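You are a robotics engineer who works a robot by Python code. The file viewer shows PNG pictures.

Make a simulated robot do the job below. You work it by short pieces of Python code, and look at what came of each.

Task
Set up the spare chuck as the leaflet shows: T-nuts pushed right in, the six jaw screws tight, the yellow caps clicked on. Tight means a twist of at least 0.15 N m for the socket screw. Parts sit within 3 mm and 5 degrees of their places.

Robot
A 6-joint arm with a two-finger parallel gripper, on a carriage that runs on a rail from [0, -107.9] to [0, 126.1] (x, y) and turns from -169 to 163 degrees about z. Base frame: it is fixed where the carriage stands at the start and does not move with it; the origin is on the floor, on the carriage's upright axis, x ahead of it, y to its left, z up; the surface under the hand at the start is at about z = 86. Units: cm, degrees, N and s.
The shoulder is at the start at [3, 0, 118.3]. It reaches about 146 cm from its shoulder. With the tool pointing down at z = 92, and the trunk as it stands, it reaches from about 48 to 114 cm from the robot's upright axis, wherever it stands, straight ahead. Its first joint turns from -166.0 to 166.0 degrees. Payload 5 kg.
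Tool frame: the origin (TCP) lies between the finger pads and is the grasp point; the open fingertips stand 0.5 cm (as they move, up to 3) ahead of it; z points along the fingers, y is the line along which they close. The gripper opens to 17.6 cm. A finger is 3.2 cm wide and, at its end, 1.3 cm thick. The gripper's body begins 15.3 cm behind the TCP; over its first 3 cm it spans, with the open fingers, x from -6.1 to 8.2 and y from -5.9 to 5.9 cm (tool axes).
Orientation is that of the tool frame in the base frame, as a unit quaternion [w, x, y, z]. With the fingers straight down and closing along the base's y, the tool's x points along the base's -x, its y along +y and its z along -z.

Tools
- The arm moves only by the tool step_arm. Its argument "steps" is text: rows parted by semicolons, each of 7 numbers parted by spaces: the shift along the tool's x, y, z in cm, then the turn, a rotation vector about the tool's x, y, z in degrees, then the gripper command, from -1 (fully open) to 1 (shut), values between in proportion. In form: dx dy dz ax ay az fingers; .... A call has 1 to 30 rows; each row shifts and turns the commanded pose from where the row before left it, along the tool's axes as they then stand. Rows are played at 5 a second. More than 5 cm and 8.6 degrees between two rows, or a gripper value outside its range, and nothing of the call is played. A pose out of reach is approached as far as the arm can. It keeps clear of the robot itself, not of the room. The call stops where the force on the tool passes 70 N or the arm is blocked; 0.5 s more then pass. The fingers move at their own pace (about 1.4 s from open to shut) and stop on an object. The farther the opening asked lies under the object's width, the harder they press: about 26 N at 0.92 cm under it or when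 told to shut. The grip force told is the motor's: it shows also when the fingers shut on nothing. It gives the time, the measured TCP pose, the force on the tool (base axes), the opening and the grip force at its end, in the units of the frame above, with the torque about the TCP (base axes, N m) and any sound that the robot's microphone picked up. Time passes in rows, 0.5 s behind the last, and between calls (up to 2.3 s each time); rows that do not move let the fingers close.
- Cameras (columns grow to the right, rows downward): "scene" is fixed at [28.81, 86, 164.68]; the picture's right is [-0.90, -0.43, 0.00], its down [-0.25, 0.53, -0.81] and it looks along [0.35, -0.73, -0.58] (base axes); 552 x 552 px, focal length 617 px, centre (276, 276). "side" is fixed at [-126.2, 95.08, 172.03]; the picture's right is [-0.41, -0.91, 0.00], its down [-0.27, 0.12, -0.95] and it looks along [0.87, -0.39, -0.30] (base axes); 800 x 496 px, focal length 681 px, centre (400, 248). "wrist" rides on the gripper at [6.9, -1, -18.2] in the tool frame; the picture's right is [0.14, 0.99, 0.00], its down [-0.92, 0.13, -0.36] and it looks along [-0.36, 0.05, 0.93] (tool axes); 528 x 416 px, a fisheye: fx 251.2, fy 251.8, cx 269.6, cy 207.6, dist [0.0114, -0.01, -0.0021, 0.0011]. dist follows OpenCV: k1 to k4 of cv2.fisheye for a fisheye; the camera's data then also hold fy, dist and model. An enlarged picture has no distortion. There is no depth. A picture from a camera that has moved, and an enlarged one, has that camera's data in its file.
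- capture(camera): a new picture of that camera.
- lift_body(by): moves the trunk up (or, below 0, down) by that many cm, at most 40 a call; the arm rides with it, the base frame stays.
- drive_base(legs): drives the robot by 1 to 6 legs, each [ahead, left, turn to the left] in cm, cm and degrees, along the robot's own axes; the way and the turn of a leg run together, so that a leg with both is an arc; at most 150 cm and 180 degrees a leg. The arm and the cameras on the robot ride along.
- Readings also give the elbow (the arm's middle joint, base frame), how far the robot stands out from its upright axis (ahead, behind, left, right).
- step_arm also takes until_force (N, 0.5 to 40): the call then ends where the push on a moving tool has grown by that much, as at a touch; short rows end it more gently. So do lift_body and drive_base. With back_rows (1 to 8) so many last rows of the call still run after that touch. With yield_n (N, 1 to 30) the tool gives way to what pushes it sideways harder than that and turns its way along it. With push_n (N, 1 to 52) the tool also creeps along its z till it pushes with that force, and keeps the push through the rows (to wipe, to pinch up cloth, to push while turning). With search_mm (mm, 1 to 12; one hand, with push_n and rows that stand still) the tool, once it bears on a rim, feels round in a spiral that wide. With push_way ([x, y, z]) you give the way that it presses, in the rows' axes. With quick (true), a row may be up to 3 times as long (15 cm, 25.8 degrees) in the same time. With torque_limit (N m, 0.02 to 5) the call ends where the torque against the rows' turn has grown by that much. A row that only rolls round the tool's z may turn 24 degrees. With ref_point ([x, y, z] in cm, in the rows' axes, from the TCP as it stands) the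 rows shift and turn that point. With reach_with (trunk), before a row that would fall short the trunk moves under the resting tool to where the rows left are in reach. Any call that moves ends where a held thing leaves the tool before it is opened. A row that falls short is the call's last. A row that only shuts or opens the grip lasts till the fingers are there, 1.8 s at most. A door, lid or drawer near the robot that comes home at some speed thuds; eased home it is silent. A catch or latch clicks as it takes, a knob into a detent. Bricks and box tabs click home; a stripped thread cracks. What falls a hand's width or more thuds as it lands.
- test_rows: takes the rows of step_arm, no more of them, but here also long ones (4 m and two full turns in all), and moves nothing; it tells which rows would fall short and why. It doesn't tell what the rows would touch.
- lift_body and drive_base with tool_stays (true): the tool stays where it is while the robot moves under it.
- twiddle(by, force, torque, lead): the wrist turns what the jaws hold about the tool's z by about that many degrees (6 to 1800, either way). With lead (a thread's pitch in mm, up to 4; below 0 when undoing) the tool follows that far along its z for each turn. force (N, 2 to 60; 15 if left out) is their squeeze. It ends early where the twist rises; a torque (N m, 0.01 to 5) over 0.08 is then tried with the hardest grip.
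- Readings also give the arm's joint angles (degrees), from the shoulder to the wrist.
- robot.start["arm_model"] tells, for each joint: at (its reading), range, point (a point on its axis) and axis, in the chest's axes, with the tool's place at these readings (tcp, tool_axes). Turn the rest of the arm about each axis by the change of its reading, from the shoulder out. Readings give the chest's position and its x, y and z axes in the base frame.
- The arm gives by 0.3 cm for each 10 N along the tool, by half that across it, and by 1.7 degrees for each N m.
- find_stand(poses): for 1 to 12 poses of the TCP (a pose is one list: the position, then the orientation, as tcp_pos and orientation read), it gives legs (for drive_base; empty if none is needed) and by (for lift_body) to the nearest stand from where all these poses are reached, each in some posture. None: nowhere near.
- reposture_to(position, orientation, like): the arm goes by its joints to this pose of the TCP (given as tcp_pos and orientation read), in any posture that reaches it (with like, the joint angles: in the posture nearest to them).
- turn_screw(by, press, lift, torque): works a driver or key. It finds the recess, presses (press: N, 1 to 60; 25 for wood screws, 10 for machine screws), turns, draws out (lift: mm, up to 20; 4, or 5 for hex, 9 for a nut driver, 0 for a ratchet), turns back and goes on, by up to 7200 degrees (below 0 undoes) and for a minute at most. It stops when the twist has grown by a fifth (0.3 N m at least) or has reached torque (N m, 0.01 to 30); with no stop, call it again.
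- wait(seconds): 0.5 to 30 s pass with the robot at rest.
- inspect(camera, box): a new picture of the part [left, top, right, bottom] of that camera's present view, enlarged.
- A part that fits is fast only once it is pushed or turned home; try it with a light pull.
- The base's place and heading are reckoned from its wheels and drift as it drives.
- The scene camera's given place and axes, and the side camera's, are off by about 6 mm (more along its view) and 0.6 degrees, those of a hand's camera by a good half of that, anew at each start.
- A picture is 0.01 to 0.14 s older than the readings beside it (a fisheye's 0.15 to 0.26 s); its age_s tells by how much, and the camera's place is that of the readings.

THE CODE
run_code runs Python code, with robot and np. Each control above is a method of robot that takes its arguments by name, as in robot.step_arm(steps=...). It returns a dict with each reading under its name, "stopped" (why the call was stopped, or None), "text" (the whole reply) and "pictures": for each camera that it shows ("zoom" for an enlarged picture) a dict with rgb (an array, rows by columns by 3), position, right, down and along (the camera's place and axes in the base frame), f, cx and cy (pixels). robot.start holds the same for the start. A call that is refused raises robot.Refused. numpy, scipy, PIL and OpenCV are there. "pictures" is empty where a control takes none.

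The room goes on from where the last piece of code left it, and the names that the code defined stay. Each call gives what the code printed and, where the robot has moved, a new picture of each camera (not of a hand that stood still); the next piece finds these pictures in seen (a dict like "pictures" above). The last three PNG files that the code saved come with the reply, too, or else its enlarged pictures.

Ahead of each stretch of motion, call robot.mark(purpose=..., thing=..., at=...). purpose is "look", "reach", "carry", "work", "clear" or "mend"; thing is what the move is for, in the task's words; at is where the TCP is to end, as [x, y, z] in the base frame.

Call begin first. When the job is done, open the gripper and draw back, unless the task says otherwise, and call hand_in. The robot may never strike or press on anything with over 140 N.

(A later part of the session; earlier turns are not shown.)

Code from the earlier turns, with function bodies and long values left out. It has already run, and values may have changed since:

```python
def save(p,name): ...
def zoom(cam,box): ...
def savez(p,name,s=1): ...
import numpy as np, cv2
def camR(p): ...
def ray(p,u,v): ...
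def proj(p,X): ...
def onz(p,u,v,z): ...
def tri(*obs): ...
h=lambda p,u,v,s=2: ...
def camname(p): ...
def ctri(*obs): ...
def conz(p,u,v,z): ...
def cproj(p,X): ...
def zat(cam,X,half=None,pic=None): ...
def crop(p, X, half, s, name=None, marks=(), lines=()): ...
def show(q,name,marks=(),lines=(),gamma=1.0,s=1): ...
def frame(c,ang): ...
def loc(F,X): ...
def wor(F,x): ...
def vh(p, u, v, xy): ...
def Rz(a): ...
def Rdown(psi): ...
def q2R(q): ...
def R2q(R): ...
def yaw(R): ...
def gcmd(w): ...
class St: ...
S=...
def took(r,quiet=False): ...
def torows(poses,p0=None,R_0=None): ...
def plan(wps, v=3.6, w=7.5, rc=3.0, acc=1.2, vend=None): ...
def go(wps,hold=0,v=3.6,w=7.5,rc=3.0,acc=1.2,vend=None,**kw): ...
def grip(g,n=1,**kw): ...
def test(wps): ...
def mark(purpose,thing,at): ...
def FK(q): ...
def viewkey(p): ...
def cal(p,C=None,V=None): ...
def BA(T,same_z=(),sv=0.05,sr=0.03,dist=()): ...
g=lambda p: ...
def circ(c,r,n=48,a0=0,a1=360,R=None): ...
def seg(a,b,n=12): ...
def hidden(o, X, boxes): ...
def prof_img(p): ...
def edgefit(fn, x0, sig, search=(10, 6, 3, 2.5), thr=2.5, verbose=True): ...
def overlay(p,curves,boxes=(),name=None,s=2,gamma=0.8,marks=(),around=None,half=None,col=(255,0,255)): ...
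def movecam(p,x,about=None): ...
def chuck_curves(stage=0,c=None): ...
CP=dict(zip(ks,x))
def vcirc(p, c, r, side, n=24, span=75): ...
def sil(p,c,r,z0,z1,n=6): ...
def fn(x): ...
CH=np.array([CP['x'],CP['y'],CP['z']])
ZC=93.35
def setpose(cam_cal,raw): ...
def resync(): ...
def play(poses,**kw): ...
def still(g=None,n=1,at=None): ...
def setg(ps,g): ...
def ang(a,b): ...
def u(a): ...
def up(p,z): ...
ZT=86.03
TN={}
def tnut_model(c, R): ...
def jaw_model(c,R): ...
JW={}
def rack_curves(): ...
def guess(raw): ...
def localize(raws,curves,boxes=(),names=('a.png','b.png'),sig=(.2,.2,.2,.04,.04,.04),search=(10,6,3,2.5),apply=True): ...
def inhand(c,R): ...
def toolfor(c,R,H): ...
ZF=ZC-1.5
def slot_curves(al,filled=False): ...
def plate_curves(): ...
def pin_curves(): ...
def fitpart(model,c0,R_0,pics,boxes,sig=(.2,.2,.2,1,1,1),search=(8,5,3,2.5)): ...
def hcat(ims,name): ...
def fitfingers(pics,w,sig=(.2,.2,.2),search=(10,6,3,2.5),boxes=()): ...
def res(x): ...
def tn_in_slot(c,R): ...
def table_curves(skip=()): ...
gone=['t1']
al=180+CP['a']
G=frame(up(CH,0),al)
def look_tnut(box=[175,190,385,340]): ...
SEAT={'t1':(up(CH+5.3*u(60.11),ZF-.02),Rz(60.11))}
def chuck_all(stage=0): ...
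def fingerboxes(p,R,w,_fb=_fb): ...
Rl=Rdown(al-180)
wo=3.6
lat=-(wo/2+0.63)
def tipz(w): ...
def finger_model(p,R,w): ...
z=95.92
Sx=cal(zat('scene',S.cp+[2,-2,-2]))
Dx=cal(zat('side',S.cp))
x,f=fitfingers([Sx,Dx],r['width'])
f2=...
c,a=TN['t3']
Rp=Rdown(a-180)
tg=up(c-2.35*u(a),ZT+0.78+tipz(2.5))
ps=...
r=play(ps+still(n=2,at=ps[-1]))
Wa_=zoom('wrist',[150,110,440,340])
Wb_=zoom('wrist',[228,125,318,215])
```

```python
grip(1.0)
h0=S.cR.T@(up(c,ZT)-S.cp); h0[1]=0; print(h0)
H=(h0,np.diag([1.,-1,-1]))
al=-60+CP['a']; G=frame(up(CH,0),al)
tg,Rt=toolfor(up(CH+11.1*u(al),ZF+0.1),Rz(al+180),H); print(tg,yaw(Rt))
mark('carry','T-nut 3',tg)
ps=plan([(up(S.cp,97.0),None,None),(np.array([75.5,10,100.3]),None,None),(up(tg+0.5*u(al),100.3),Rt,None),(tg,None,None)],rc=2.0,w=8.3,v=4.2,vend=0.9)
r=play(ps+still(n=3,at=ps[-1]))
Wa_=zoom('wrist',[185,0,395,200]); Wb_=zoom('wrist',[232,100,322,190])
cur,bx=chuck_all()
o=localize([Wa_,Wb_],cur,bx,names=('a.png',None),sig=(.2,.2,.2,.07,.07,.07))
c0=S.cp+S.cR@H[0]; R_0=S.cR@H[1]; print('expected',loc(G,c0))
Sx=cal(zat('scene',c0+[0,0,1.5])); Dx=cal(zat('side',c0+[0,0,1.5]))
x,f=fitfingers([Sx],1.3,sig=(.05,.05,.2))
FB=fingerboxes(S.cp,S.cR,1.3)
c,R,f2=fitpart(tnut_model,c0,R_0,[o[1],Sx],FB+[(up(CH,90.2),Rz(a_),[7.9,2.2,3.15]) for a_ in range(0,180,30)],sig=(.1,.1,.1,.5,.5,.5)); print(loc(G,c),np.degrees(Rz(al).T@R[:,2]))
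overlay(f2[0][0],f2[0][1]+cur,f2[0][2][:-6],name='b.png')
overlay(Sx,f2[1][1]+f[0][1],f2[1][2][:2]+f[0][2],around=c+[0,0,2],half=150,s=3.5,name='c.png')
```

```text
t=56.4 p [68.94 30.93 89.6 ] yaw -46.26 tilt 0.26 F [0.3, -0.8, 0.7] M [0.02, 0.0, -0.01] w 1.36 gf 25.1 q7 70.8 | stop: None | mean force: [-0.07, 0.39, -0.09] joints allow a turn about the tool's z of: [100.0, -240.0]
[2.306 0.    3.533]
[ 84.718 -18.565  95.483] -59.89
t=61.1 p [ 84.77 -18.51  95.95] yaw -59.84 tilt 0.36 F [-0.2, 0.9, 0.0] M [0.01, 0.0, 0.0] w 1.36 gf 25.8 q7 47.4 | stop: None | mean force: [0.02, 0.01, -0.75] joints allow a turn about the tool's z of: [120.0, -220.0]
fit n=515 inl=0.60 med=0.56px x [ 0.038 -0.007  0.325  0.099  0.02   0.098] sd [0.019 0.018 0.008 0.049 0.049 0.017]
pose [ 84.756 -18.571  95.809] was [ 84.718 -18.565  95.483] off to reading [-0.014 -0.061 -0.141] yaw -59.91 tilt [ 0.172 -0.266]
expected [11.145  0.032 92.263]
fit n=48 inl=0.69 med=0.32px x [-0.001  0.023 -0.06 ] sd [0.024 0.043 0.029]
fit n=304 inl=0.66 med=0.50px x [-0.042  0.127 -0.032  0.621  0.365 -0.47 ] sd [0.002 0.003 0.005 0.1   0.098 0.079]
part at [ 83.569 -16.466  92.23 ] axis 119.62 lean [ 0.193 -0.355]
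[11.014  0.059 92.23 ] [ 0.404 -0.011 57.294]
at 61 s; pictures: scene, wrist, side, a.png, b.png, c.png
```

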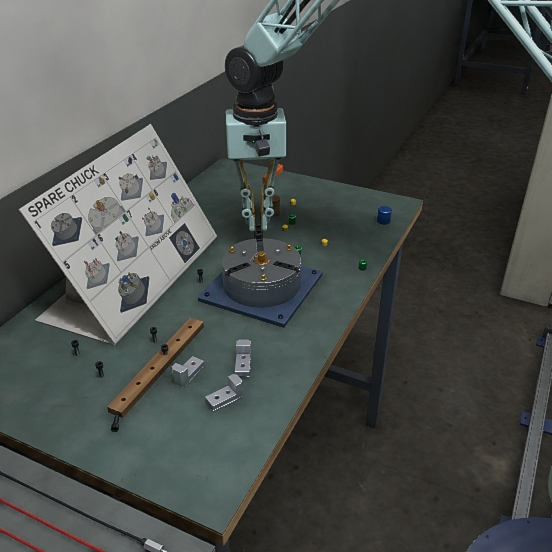

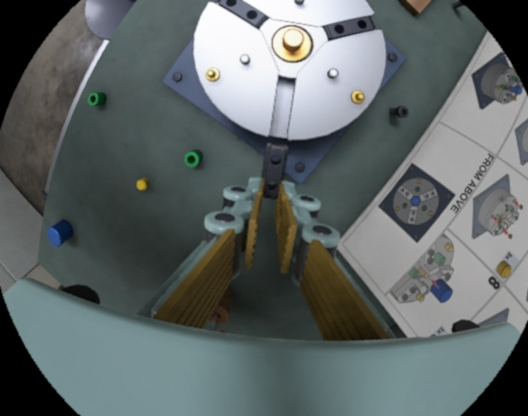

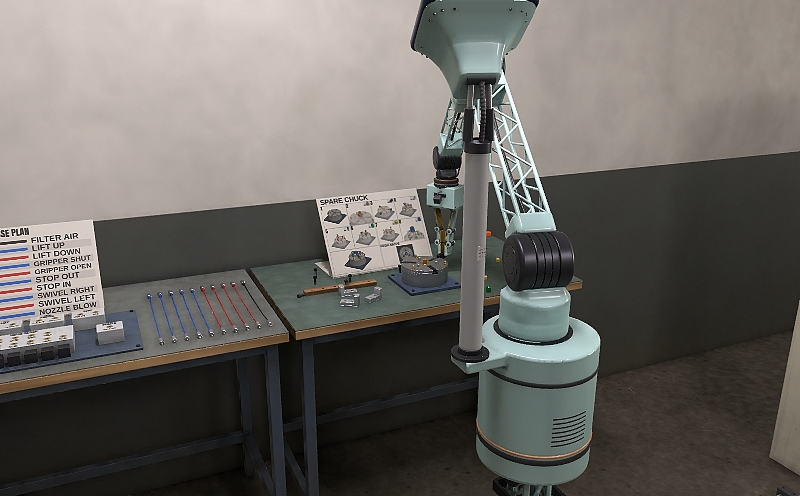

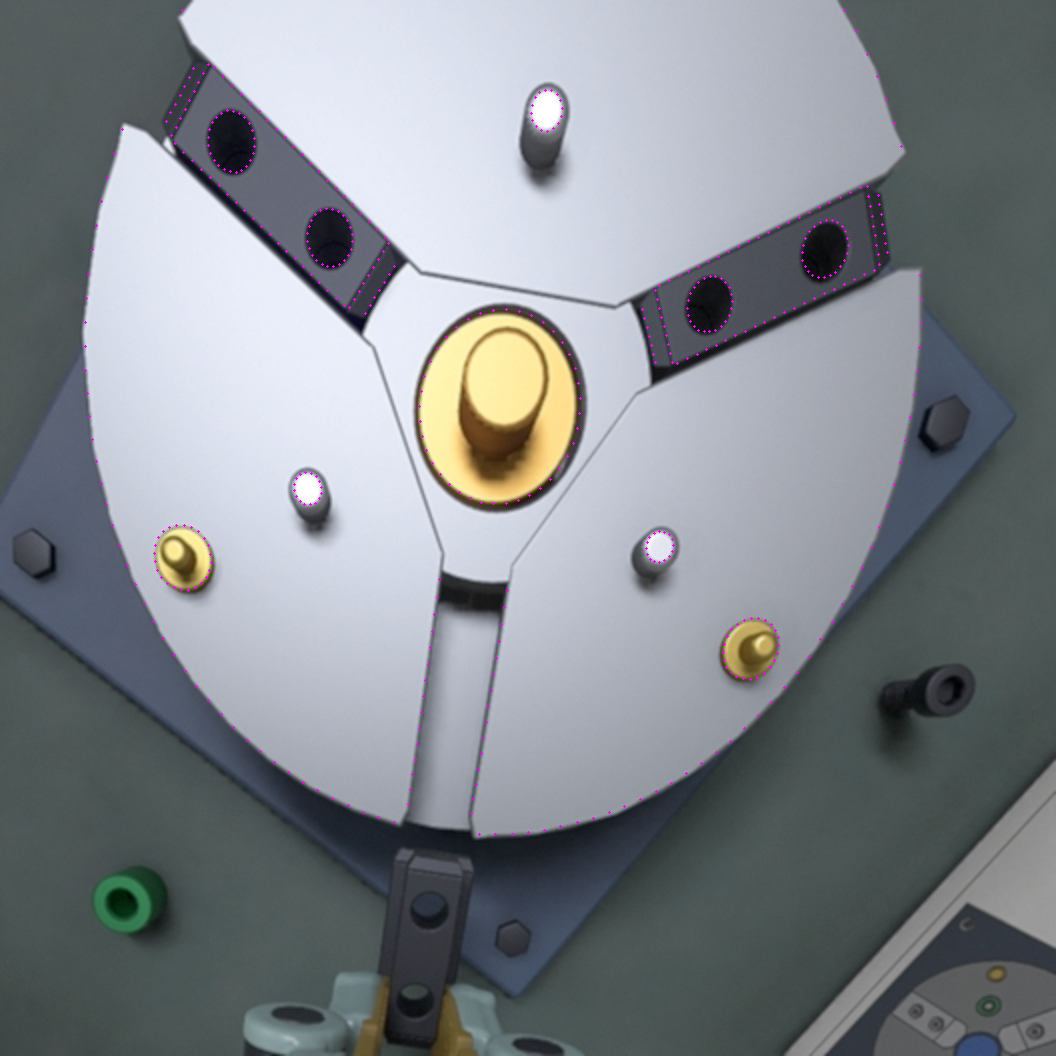

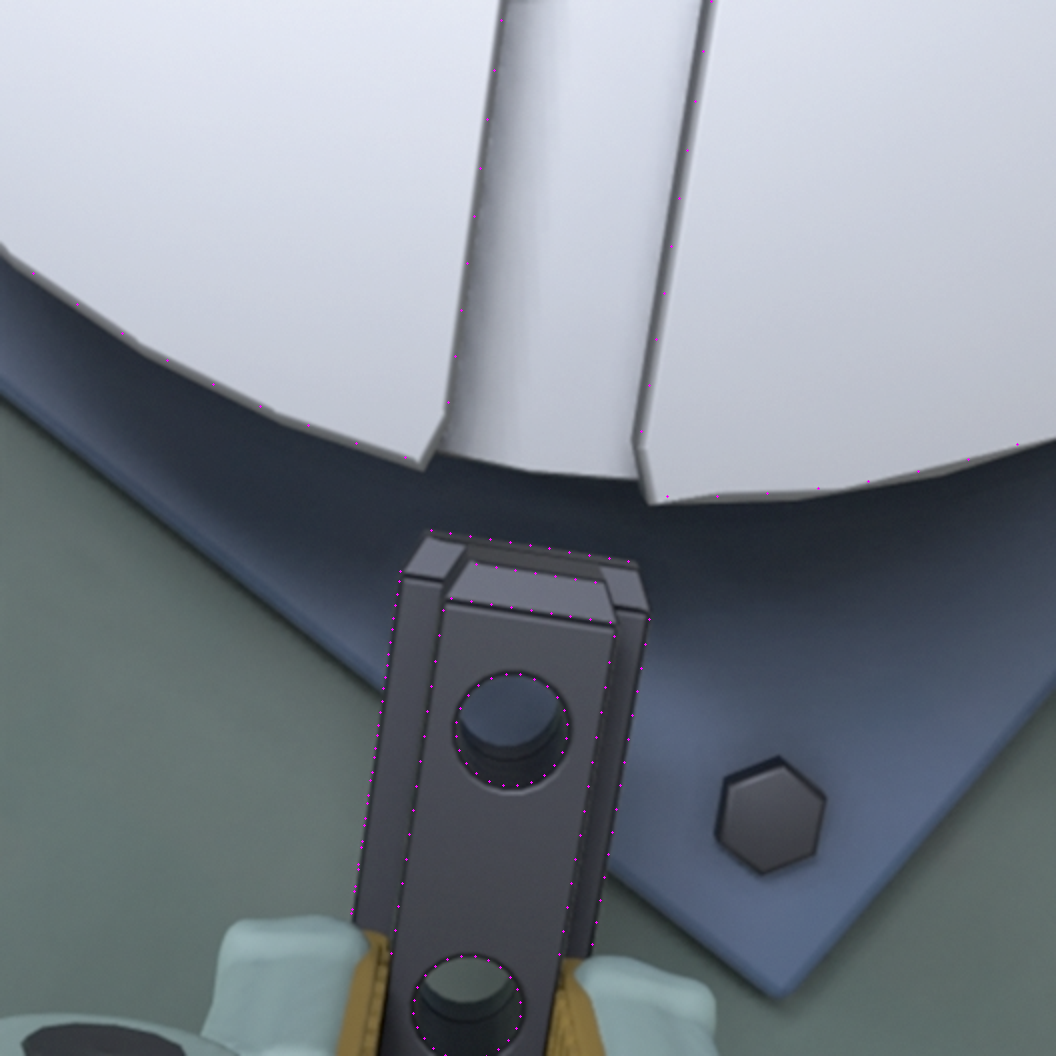

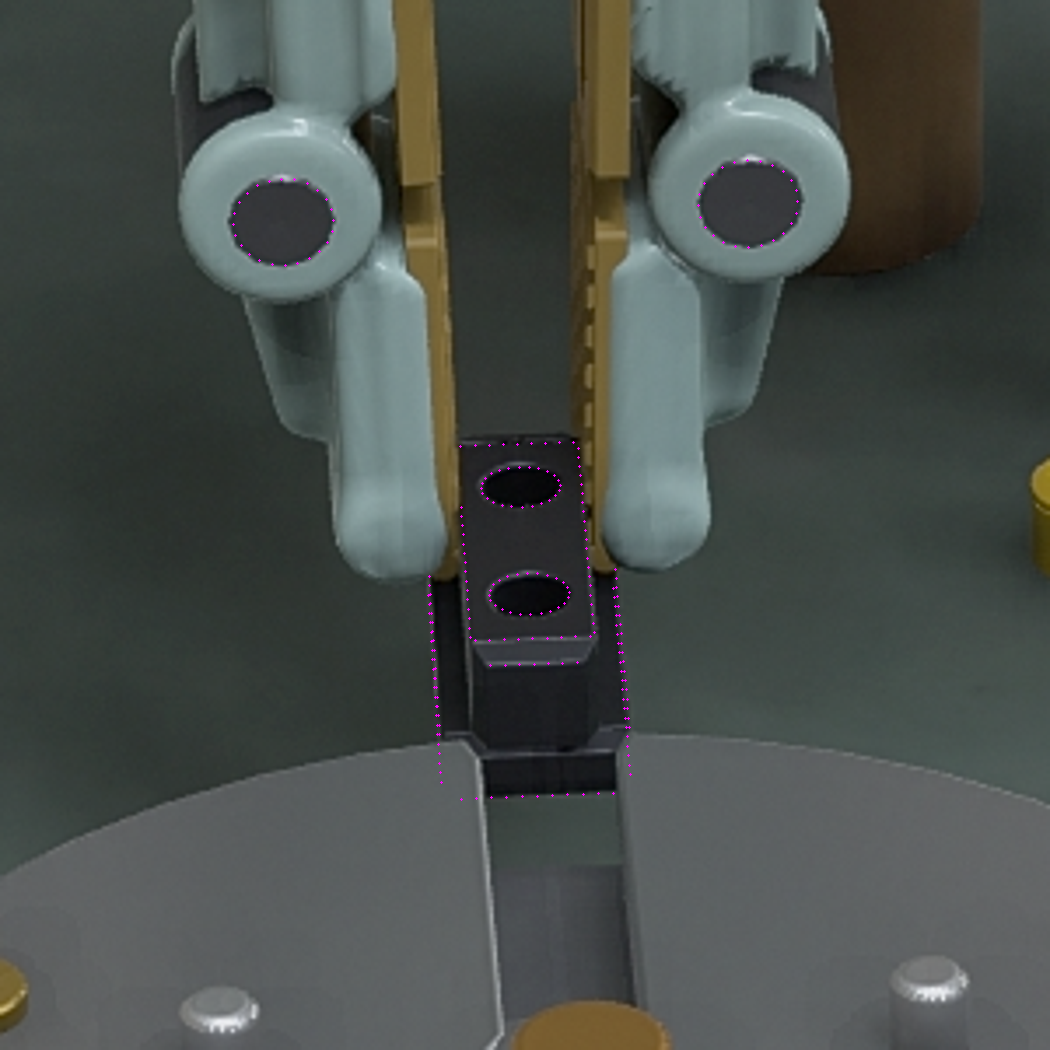

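```python
H=inhand(c,R); print(H[0])
t0,Rt=toolfor(up(CH+10.8*u(al),ZF+0.10),Rz(al+180),H); t1_,_=toolfor(up(CH+7.6*u(al),ZF+0.07),Rz(al+180),H)
print(t0,t1_,np.degrees(Rt[:2,2]),yaw(Rt))
mark('carry','T-nut 3',t1_)
ps=plan([(t0,Rt,None),(t1_,None,None)],v=0.35,acc=0.3,rc=0.1)
r=play(ps+still(n=1,at=ps[-1]),until_force=6)
Sx=cal(zat('scene',S.cp+[0,0,-2]))
Wa_=zoom('wrist',[180,0,395,200]); Wb_=zoom('wrist',[232,110,322,200])
o=localize([Wa_,Wb_],cur,bx,names=(None,'b.png'),sig=(.2,.2,.2,.07,.07,.07),apply=False)
x,f=fitfingers([Sx],1.3,sig=(.05,.05,.2)); print(loc(G,S.cp+x))
```

```text
[2.437 0.027 3.565]
[ 84.604 -18.384  95.545] [ 82.999 -15.615  95.515] [ 0.37  -0.618] -59.419377952502195
t=63.9 p [ 82.91 -15.56  95.39] yaw -59.49 tilt 0.62 F [0.1, 0.0, 0.7] M [-0.02, 0.0, 0.03] w 1.36 gf 25.4 q7 49.2 | stop: None | joints allow a turn about the tool's z of: [120.0, -220.0]
fit n=584 inl=0.58 med=0.54px x [ 0.052 -0.076 -0.143  0.127  0.174  0.128] sd [0.017 0.016 0.005 0.042 0.045 0.018]
fit n=48 inl=0.71 med=0.26px x [-0.034  0.007 -0.208] sd [0.023 0.043 0.03 ]
[ 9.969 -0.033 95.308]
at 64 s; pictures: scene, wrist, side, b.png
```

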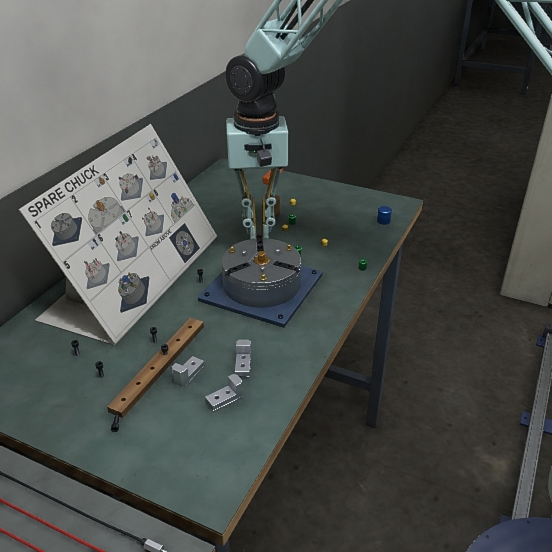

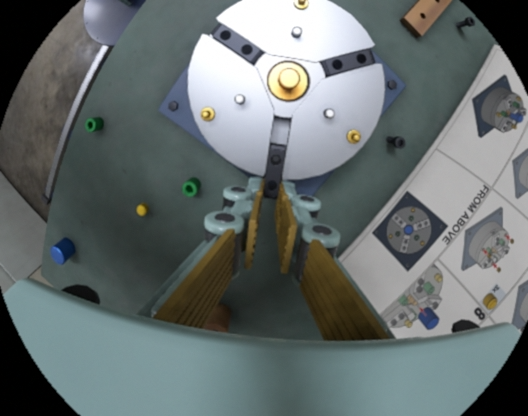

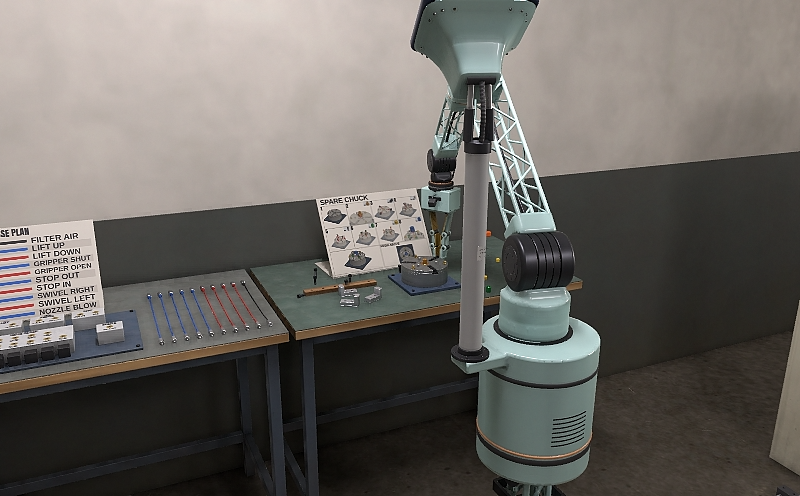

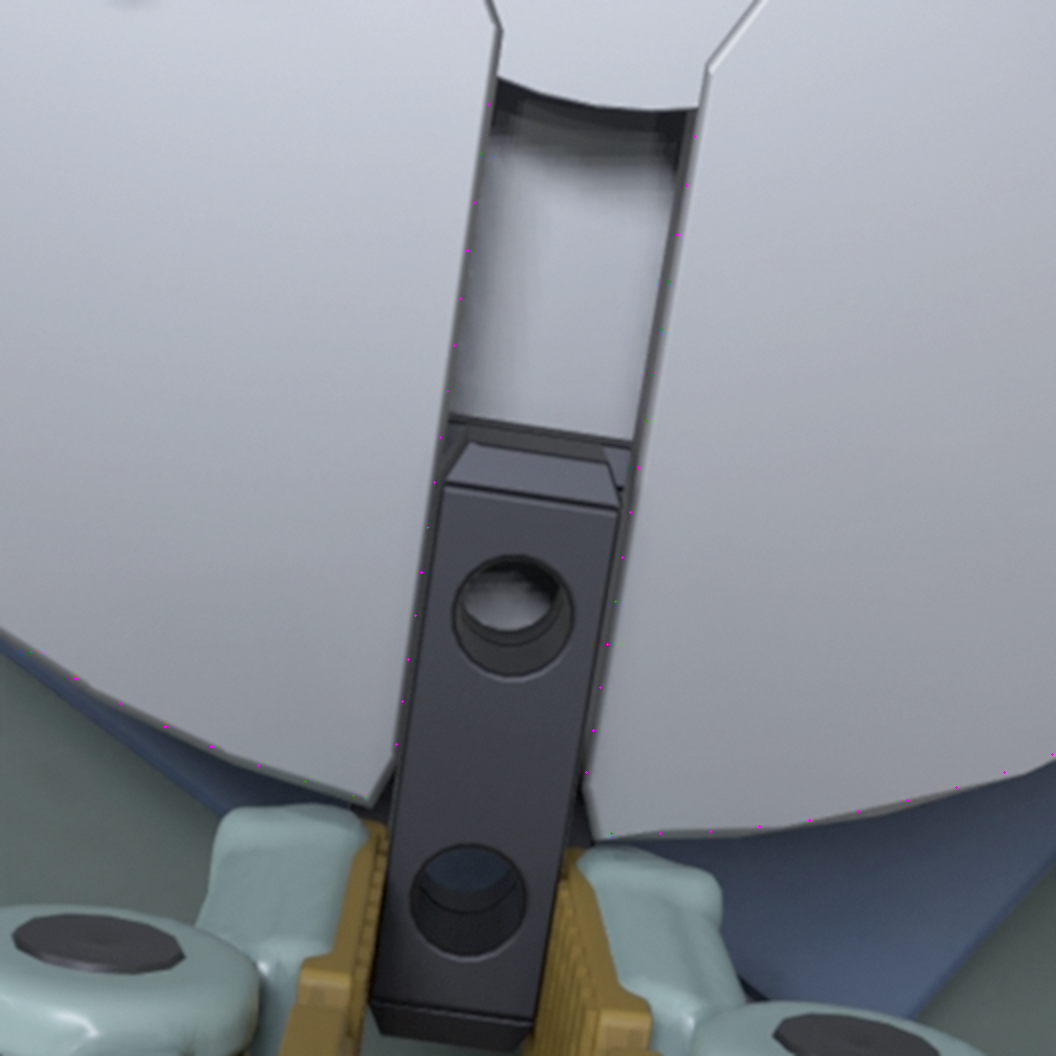

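```python
S.cp=S.cp+[0.0,-0.03,-0.16]
Rl=Rdown(al); wo=3.6; lat=-(wo/2+0.60); z=95.9
mark('work','T-nut 3',wor(G,[9.15,lat,z]))
ps=still(g=gcmd(wo)); S.g=gcmd(wo)
ps+=plan([(wor(G,[12.15,-0.25,z]),Rl,None),(wor(G,[12.15,lat+0.3,z]),None,None),(wor(G,[11.7,lat,z]),None,None)],v=1.0,acc=0.6,rc=0.4)
r=play(ps+still(n=2,at=ps[-1]))
Sx=cal(zat('scene',S.cp+[0,0,-2]))
Wa_=zoom('wrist',[195,0,405,200]); Wb_=zoom('wrist',[265,120,355,210])
o=localize([Wa_,Wb_],cur,bx,names=('a.png','b.png'),sig=(.2,.2,.2,.07,.07,.07),apply=False)
x,f=fitfingers([Sx],r['width'],sig=(.05,.05,.2)); print(loc(G,S.cp+x),lat)
```

```text
t=66.4 p [ 81.65 -18.07  95.97] yaw -60.00 tilt 0.11 F [0.3, 0.2, -0.4] M [0.0, -0.03, 0.0] w 3.59 gf 0.0 q7 46.7 | stop: None | mean force: [0.01, -0.28, -0.41] joints allow a turn about the tool's z of: [120.0, -220.0]
fit n=576 inl=0.61 med=0.52px x [ 0.007  0.013 -0.063  0.136  0.123  0.142] sd [0.017 0.015 0.007 0.04  0.043 0.018]
fit n=48 inl=0.69 med=0.49px x [-0.064  0.     0.055] sd [0.022 0.043 0.029]
[11.667 -2.456 95.955] -2.4
at 66 s; pictures: scene, wrist, side, a.png, b.png
```

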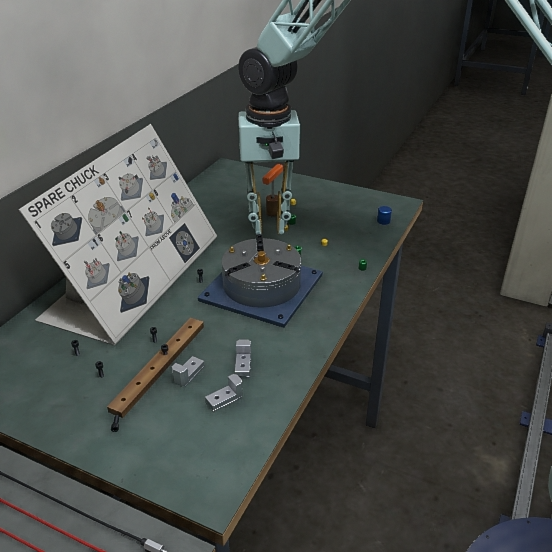

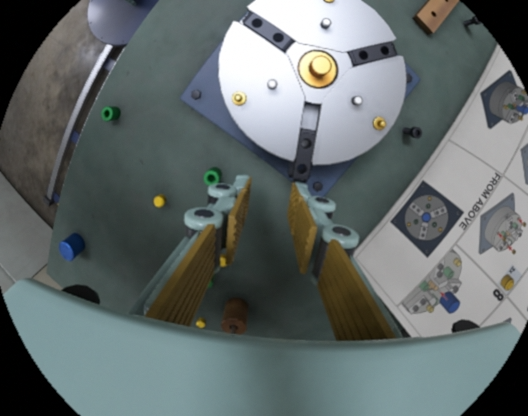

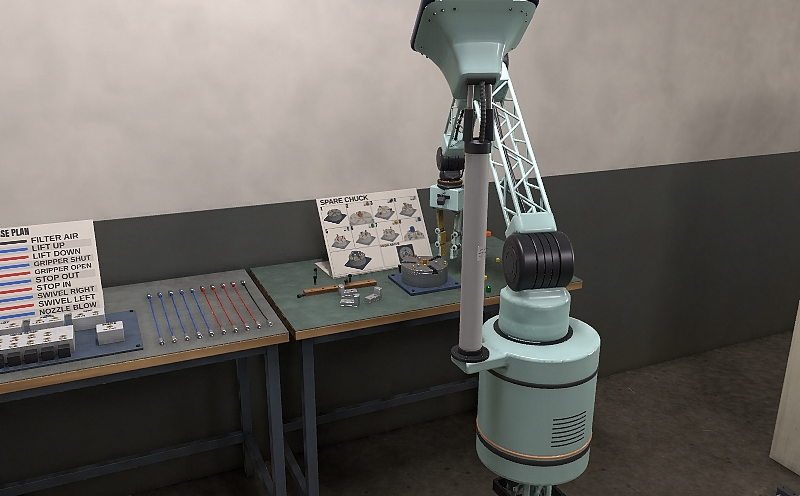

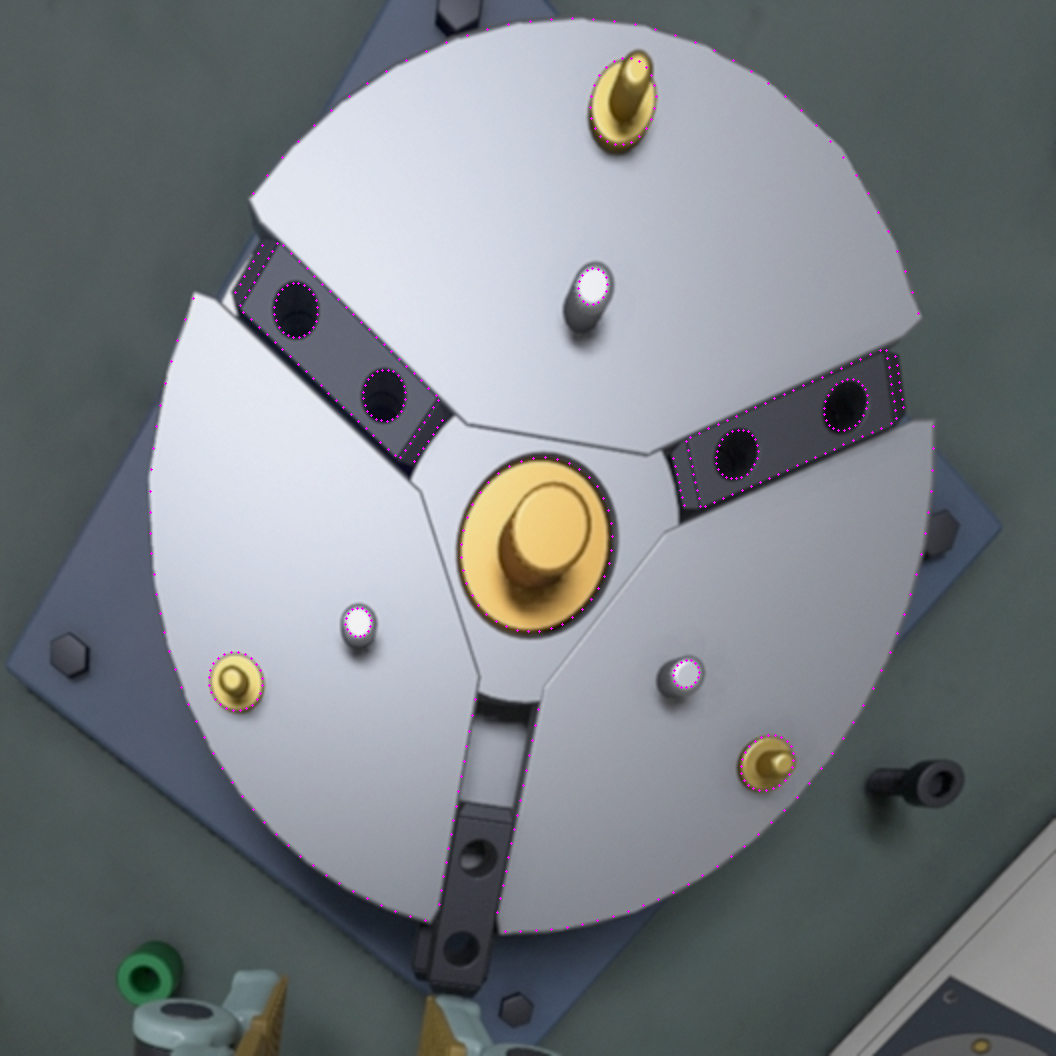

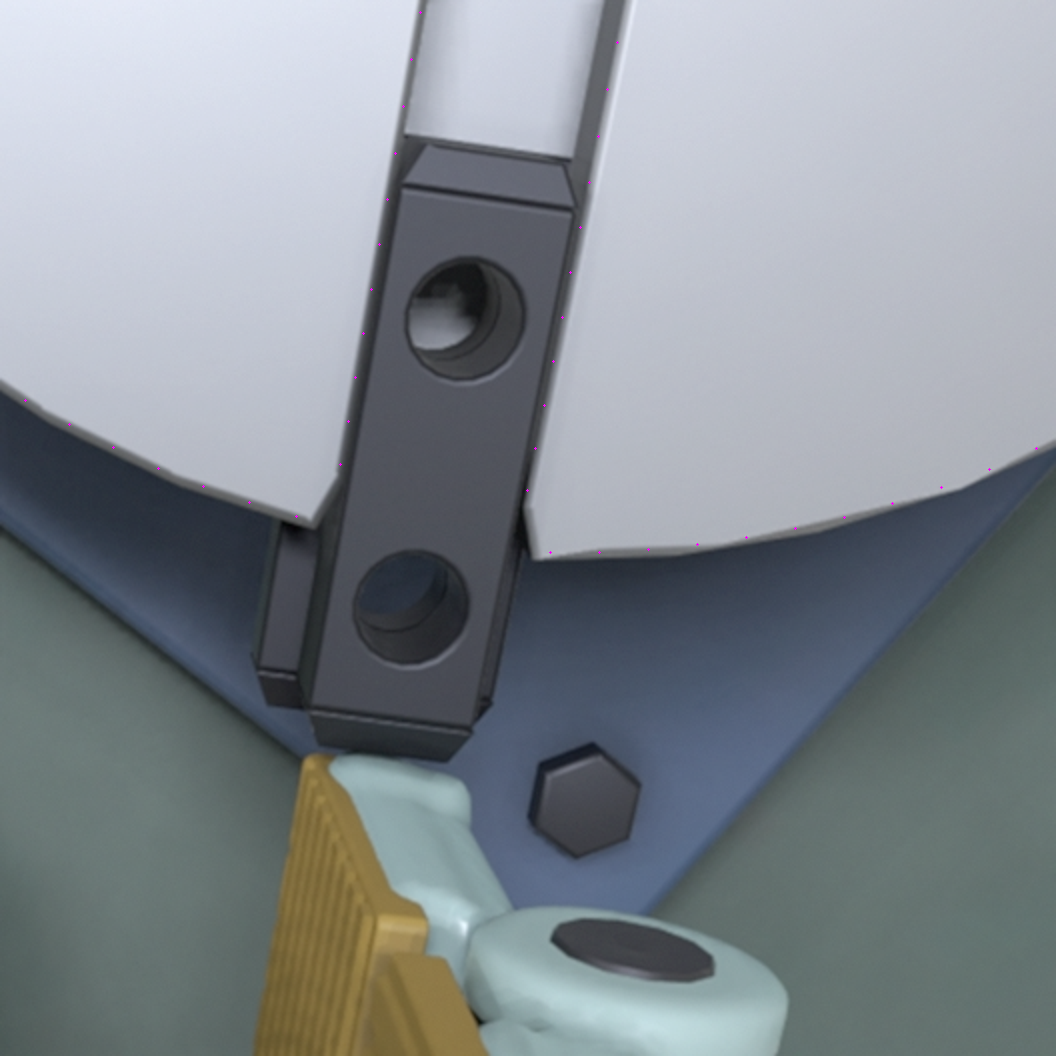

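```python
ps=[(wor(G,[rr_,lat,z]),Rl,S.g) for rr_ in (11.5,11.15,10.75,10.35,10.0,9.7,9.45,9.25,9.1,8.95,8.8)]
r=play(ps,until_force=6)
Sx=cal(zat('scene',S.cp+[0,2,-2]))
Wa_=zoom('wrist',[195,0,405,200]); Wb_=zoom('wrist',[265,110,355,200])
o=localize([Wa_,Wb_],cur,bx,names=(None,None),sig=(.2,.2,.2,.07,.07,.07),apply=False)
c,R,f2=fitpart(tn_in_slot,up(CH+5.27*u(al),ZF-.02),Rz(al),[o[1],Sx],fingerboxes(S.cp,S.cR,3.6),sig=(.2,.2,.02,.1,.1,.5)); print(loc(G,c))
overlay(*f2[0],name='b.png')
```

```text
t=69.0 p [ 80.55 -16.01  96.08] yaw -60.16 tilt 0.11 F [1.5, -2.4, -1.0] M [-0.05, -0.02, -0.05] w 3.59 gf 0.0 q7 48.3 | stop: stopped in row 11: the force on the tool changed by as much as was asked; the commanded pose now lies on the row's line, as far along as the tool got | joints allow a turn about the tool's z of: [120.0, -220.0] stopped in row 11: the force on the tool changed by as much as was asked; the commanded pose now lies on the row's line, as far along as the tool got
  now at [ 80.508 -16.088  95.9  ]
fit n=615 inl=0.56 med=0.58px x [ 0.076 -0.041  0.068  0.079  0.121  0.072] sd [0.017 0.016 0.006 0.041 0.043 0.019]
fit n=220 inl=0.50 med=0.75px x [ 0.031 -0.019 -0.039  0.019  0.007  0.762] sd [0.004 0.003 0.005 0.089 0.096 0.08 ]
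part at [ 80.668 -11.546  91.791] axis -59.13 lean [ 0.007 -0.019]
[ 5.302  0.017 91.791]
at 69 s; pictures: scene, wrist, side, b.png
```

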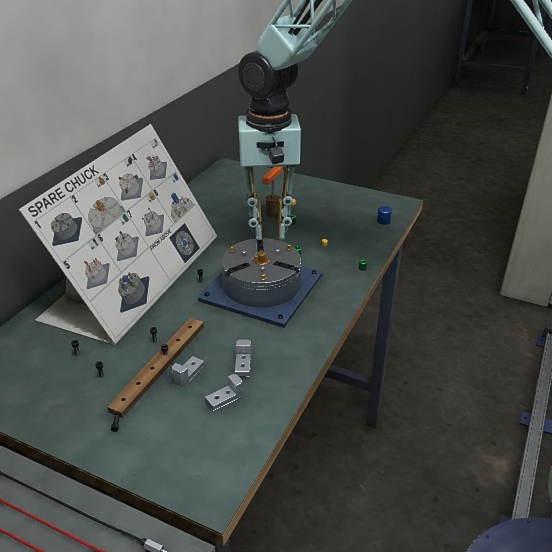

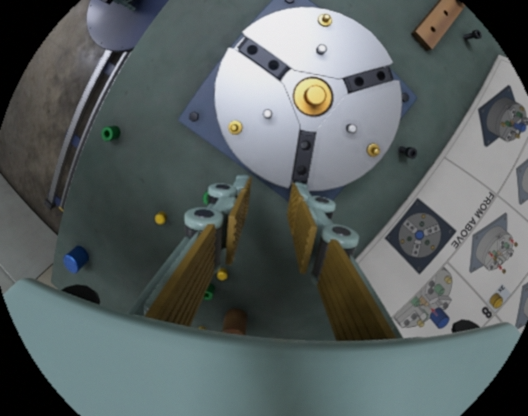

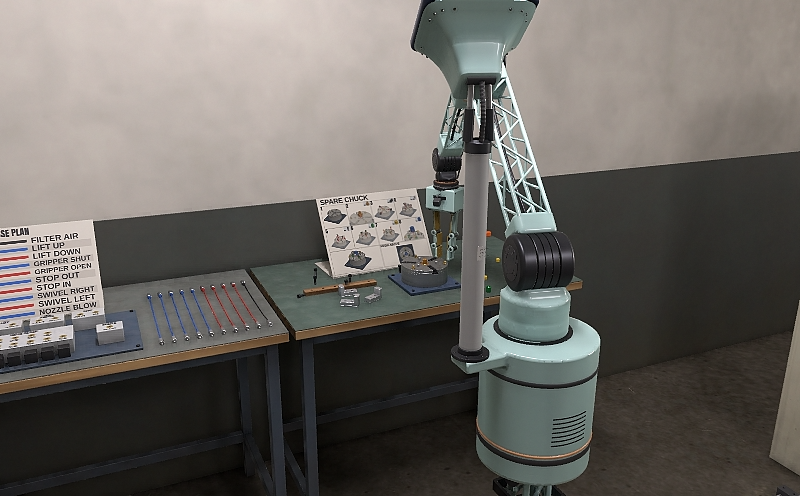

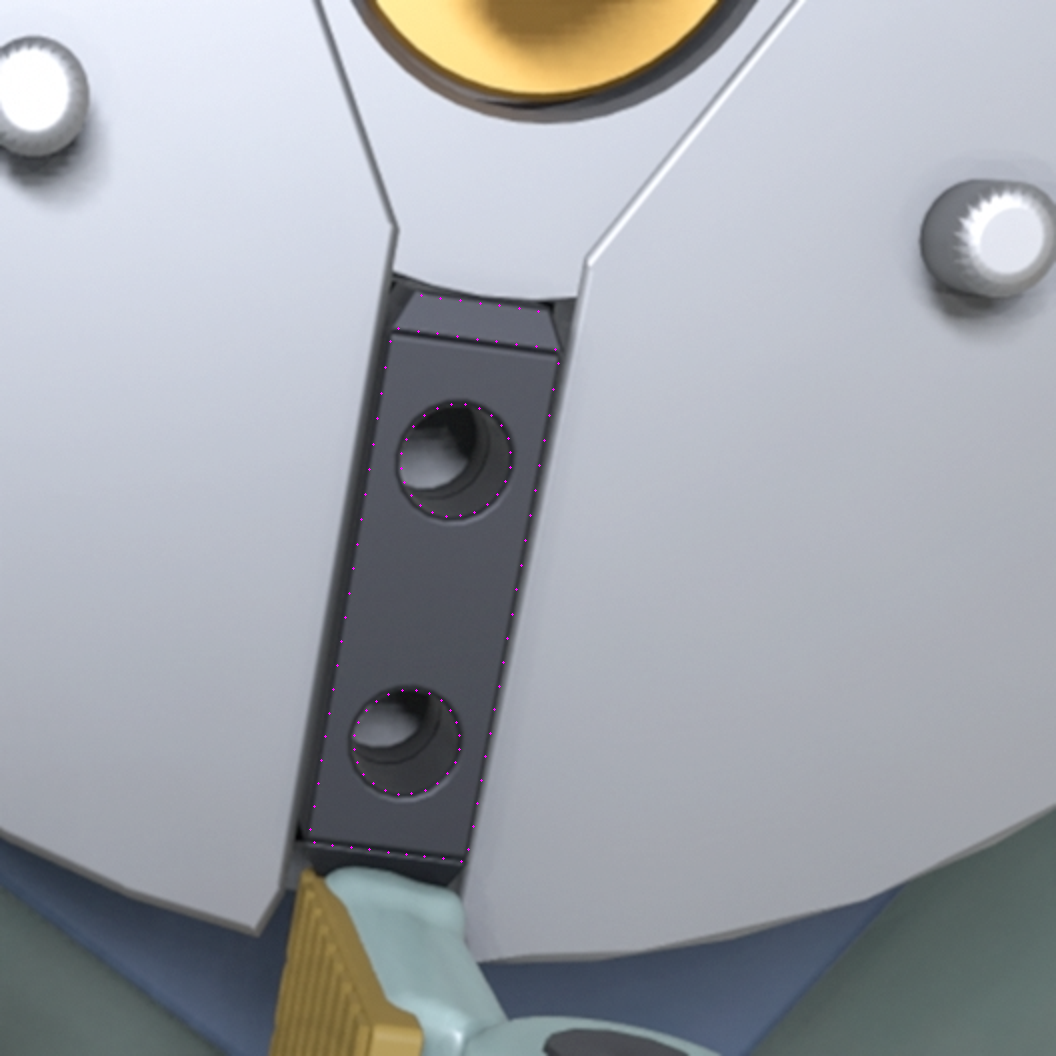

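```python
SEAT['t3']=(up(CH+5.29*u(al)+0.02*u(al+90),ZF-.03),Rz(al+0.5)); gone.append('t3')
S.cp=S.cp+[0.03,-0.02,0.05]
c,a=JW['j3']; Rp=Rdown(a); WJ=3.8
tg=up(c-0.6*u(a),ZT+0.35+tipz(WJ))
mark('reach','jaw 1',tg)
ps=plan([(S.cp+0.5*u(al)+[0,0,0.7],None,None),(up(S.cp+0.5*u(al),100.2),None,gcmd(WJ)),(up(tg,99.6)-[0,2,0],Rp,None),(up(tg,94.5),None,None),(tg,None,None)],rc=1.6,vend=0.9,w=8.3)
print(len(ps))
r=play(ps+still(n=2,at=ps[-1]))
Wa_=zoom('wrist',[170,60,420,310]); Wb_=zoom('wrist',[222,140,322,240])
o=localize([Wa_,Wb_],*table_curves(gone)); print(tg-S.cp)
```

```text
18
t=73.2 p [78.17 22.42 89.61] yaw -94.46 tilt 0.11 F [-1.3, 0.5, -0.1] M [0.04, -0.04, -0.01] w 3.83 gf 0.0 q7 110.9 | stop: None | mean force: [0.11, 0.19, -0.18] joints allow a turn about the tool's z of: [60.0, -280.0]
fit n=503 inl=0.66 med=0.54px x [0.032 0.178 0.123 0.032 0.006 0.071] sd [0.013 0.011 0.007 0.03  0.034 0.019]
pose [78.108 22.362 89.505] was [78.076 22.184 89.382] off to reading [-0.062 -0.058 -0.105] yaw -94.54 tilt [-0.117 -0.022]
[-0.032 -0.178 -0.123]
at 73 s; pictures: scene, wrist, side, a.png, b.png
```

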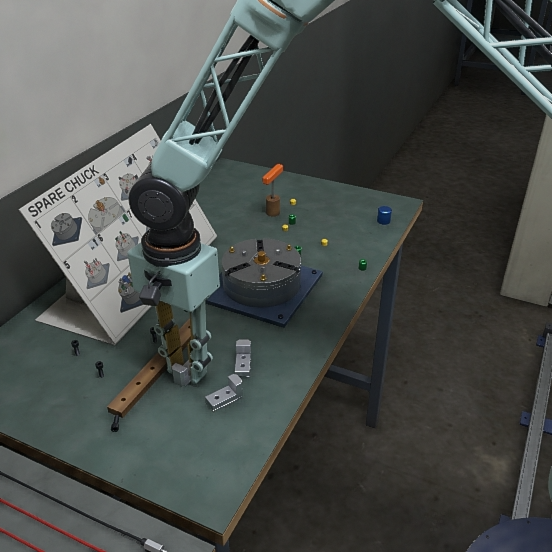

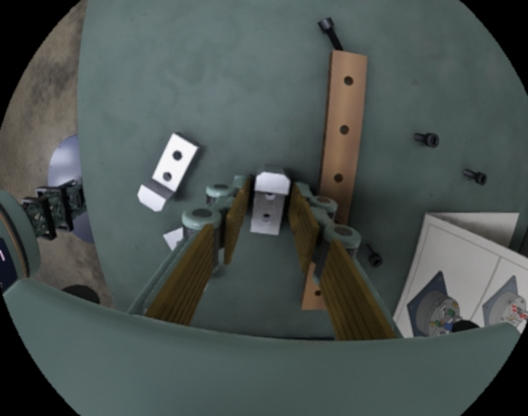

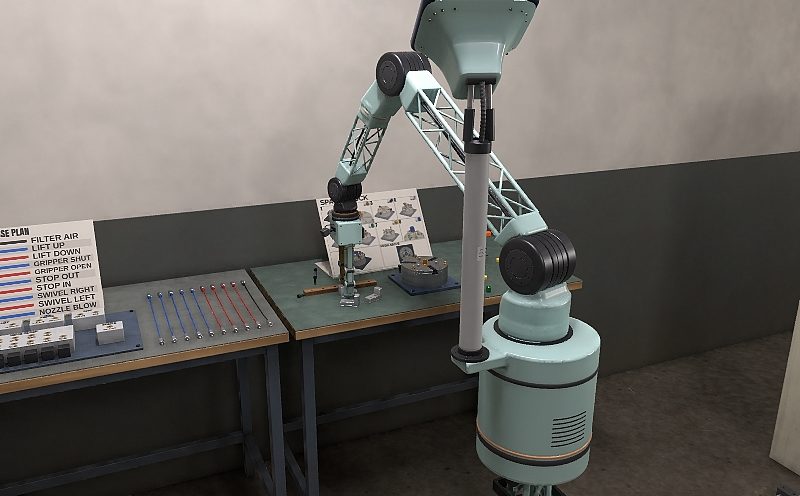

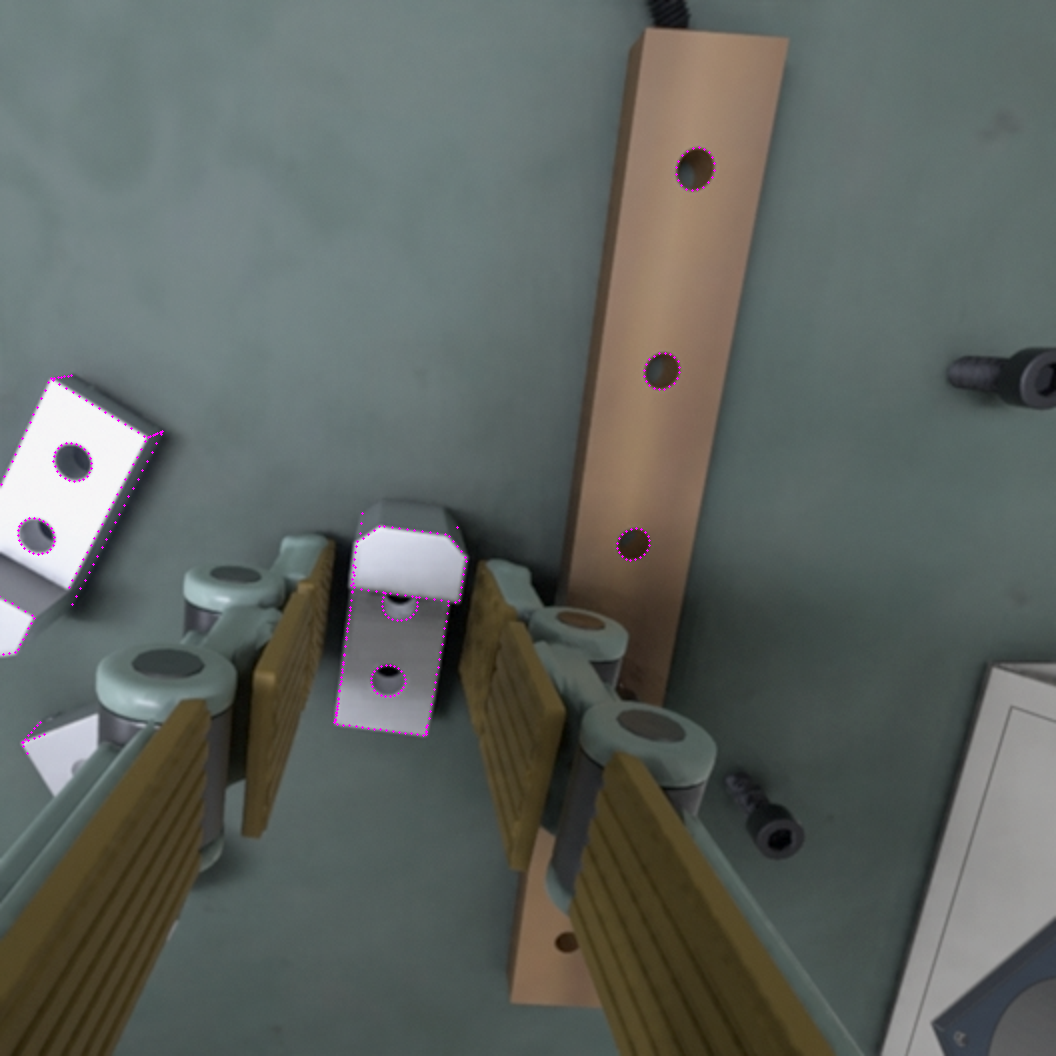

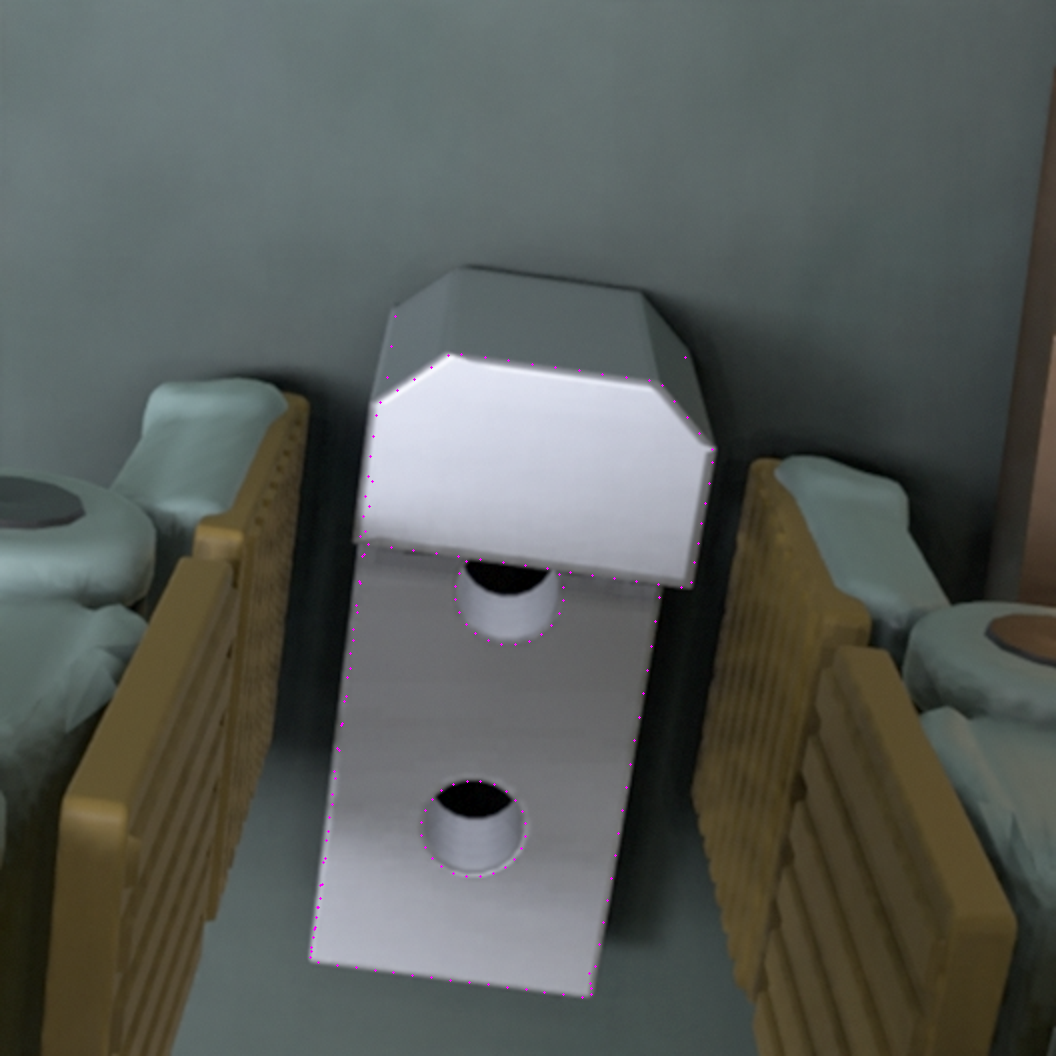

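```python
def carry_jaw(k,tk,name,flip):
    global H,al,G,c,a
    c,a=JW[k]
    grip(1.0)
    h0=S.cR.T@(up(c,ZT)-S.cp); h0[1]=0; print(h0)
    H=(h0,np.diag([1.,-1,-1]) if flip else np.diag([-1.,1,-1]))
    cs,Rs=SEAT[tk]; al=ang([0,0,0],Rs[:,0]); G=frame(up(cs,0),al)
    tg,Rt=toolfor(up(cs,ZC+0.65),Rs,H); print(tg,yaw(Rt))
    mark('carry',name,tg-[0,0,.65])
    d=(tg-S.cp)*[1,1,0]; d/=np.linalg.norm(d)
    ps=plan([(up(S.cp,94.5),None,None),(up(S.cp+d*5,101.8 if any(j[0]=='j' for j in SEAT) else 100.2),None,None),(up(tg,101.8 if any(j[0]=='j' for j in SEAT) else 100.2),Rt,None),(tg,None,None)],rc=1.8,w=8.3,v=3.8,vend=0.8)
    return play(ps+still(n=3,at=ps[-1]))
def jaw_hover(tk,boxa=[175,15,385,235],boxb=[222,140,322,240]):
    global c,R,f2,Sx,Dx,o
    Wa_=zoom('wrist',boxa); Wb_=zoom('wrist',boxb)
    cur,bx=chuck_all(); c0=S.cp+S.cR@H[0]; R_0=S.cR@H[1]
    L,B=jaw_model(c0,R_0); B=[(a_,b_,np.array(h_)+0.25) for a_,b_,h_ in B]
    o=localize([Wa_,Wb_],cur,bx+B,names=(None,None),sig=(.2,.2,.2,.07,.07,.07))
    c0=S.cp+S.cR@H[0]; R_0=S.cR@H[1]; print('expected',loc(G,c0))
    Sx=cal(zat('scene',c0+[0,0,1.5])); Dx=cal(zat('side',c0+[0,0,1.5]))
    FB=fingerboxes(S.cp,S.cR,S.last['width'])
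    c,R,f2=fitpart(jaw_model,c0,R_0,[o[1],Sx,Dx],FB+bx,sig=(.1,.1,.1,.4,.4,.4),search=(6,4,2.5)); print('jaw in T-nut frame',loc(G,c),'yaw',ang([0,0,0],R[:,0])-al,'lean',np.degrees(Rz(al).T@R[:,2])[:2])
    overlay(o[0],cur+f2[0][1],f2[0][2],name='a.png'); overlay(*f2[0],name='b.png')
    hcat([overlay(Sx,f2[1][1]+cur,f2[1][2],around=c+[0,0,1],half=140,s=3.5),overlay(Dx,f2[2][1]+cur,f2[2][2],around=c+[0,0,1],half=70,s=7)],'c.png')
carry_jaw('j3','t3','jaw 1',False); jaw_hover('t3')
```

```text
t=74.0 p [78.19 22.42 89.58] yaw -94.46 tilt 0.11 F [-0.4, -0.1, -0.3] M [0.01, -0.03, -0.02] w 2.58 gf 25.6 q7 110.9 | stop: None | mean force: [0.03, 0.19, 0.11] joints allow a turn about the tool's z of: [60.0, -280.0]
[-0.778  0.     3.475]
[ 80.268 -10.865  97.475] -59.38999999999999
t=77.9 p [ 80.26 -11.05  97.47] yaw -59.33 tilt 0.34 F [0.3, -0.2, -1.1] M [0.01, 0.0, -0.03] w 2.58 gf 25.9 q7 51.0 | stop: None | mean force: [-0.07, 0.12, -0.82] joints allow a turn about the tool's z of: [120.0, -220.0]
fit n=532 inl=0.55 med=0.69px x [ 0.015 -0.214 -0.125  0.051  0.099  0.036] sd [0.022 0.023 0.007 0.057 0.054 0.028]
pose [ 80.283 -11.079  97.351] was [ 80.268 -10.865  97.475] off to reading [ 0.023 -0.029 -0.119] yaw -59.41 tilt [0.029 0.203]
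expected [ 0.182 -0.089 93.873]
fit n=256 inl=0.65 med=0.46px x [-0.062  0.044 -0.036  0.339 -0.001  0.203] sd [0.004 0.004 0.005 0.066 0.087 0.061]
part at [ 80.618 -11.692  93.837] axis -59.20 lean [-0.029 -0.542]
jaw in T-nut frame [ 0.113 -0.12  93.837] yaw 0.18685175398653087 lean [ 0.452 -0.301]
at 78 s; pictures: scene, wrist, side, a.png, b.png, c.png
```

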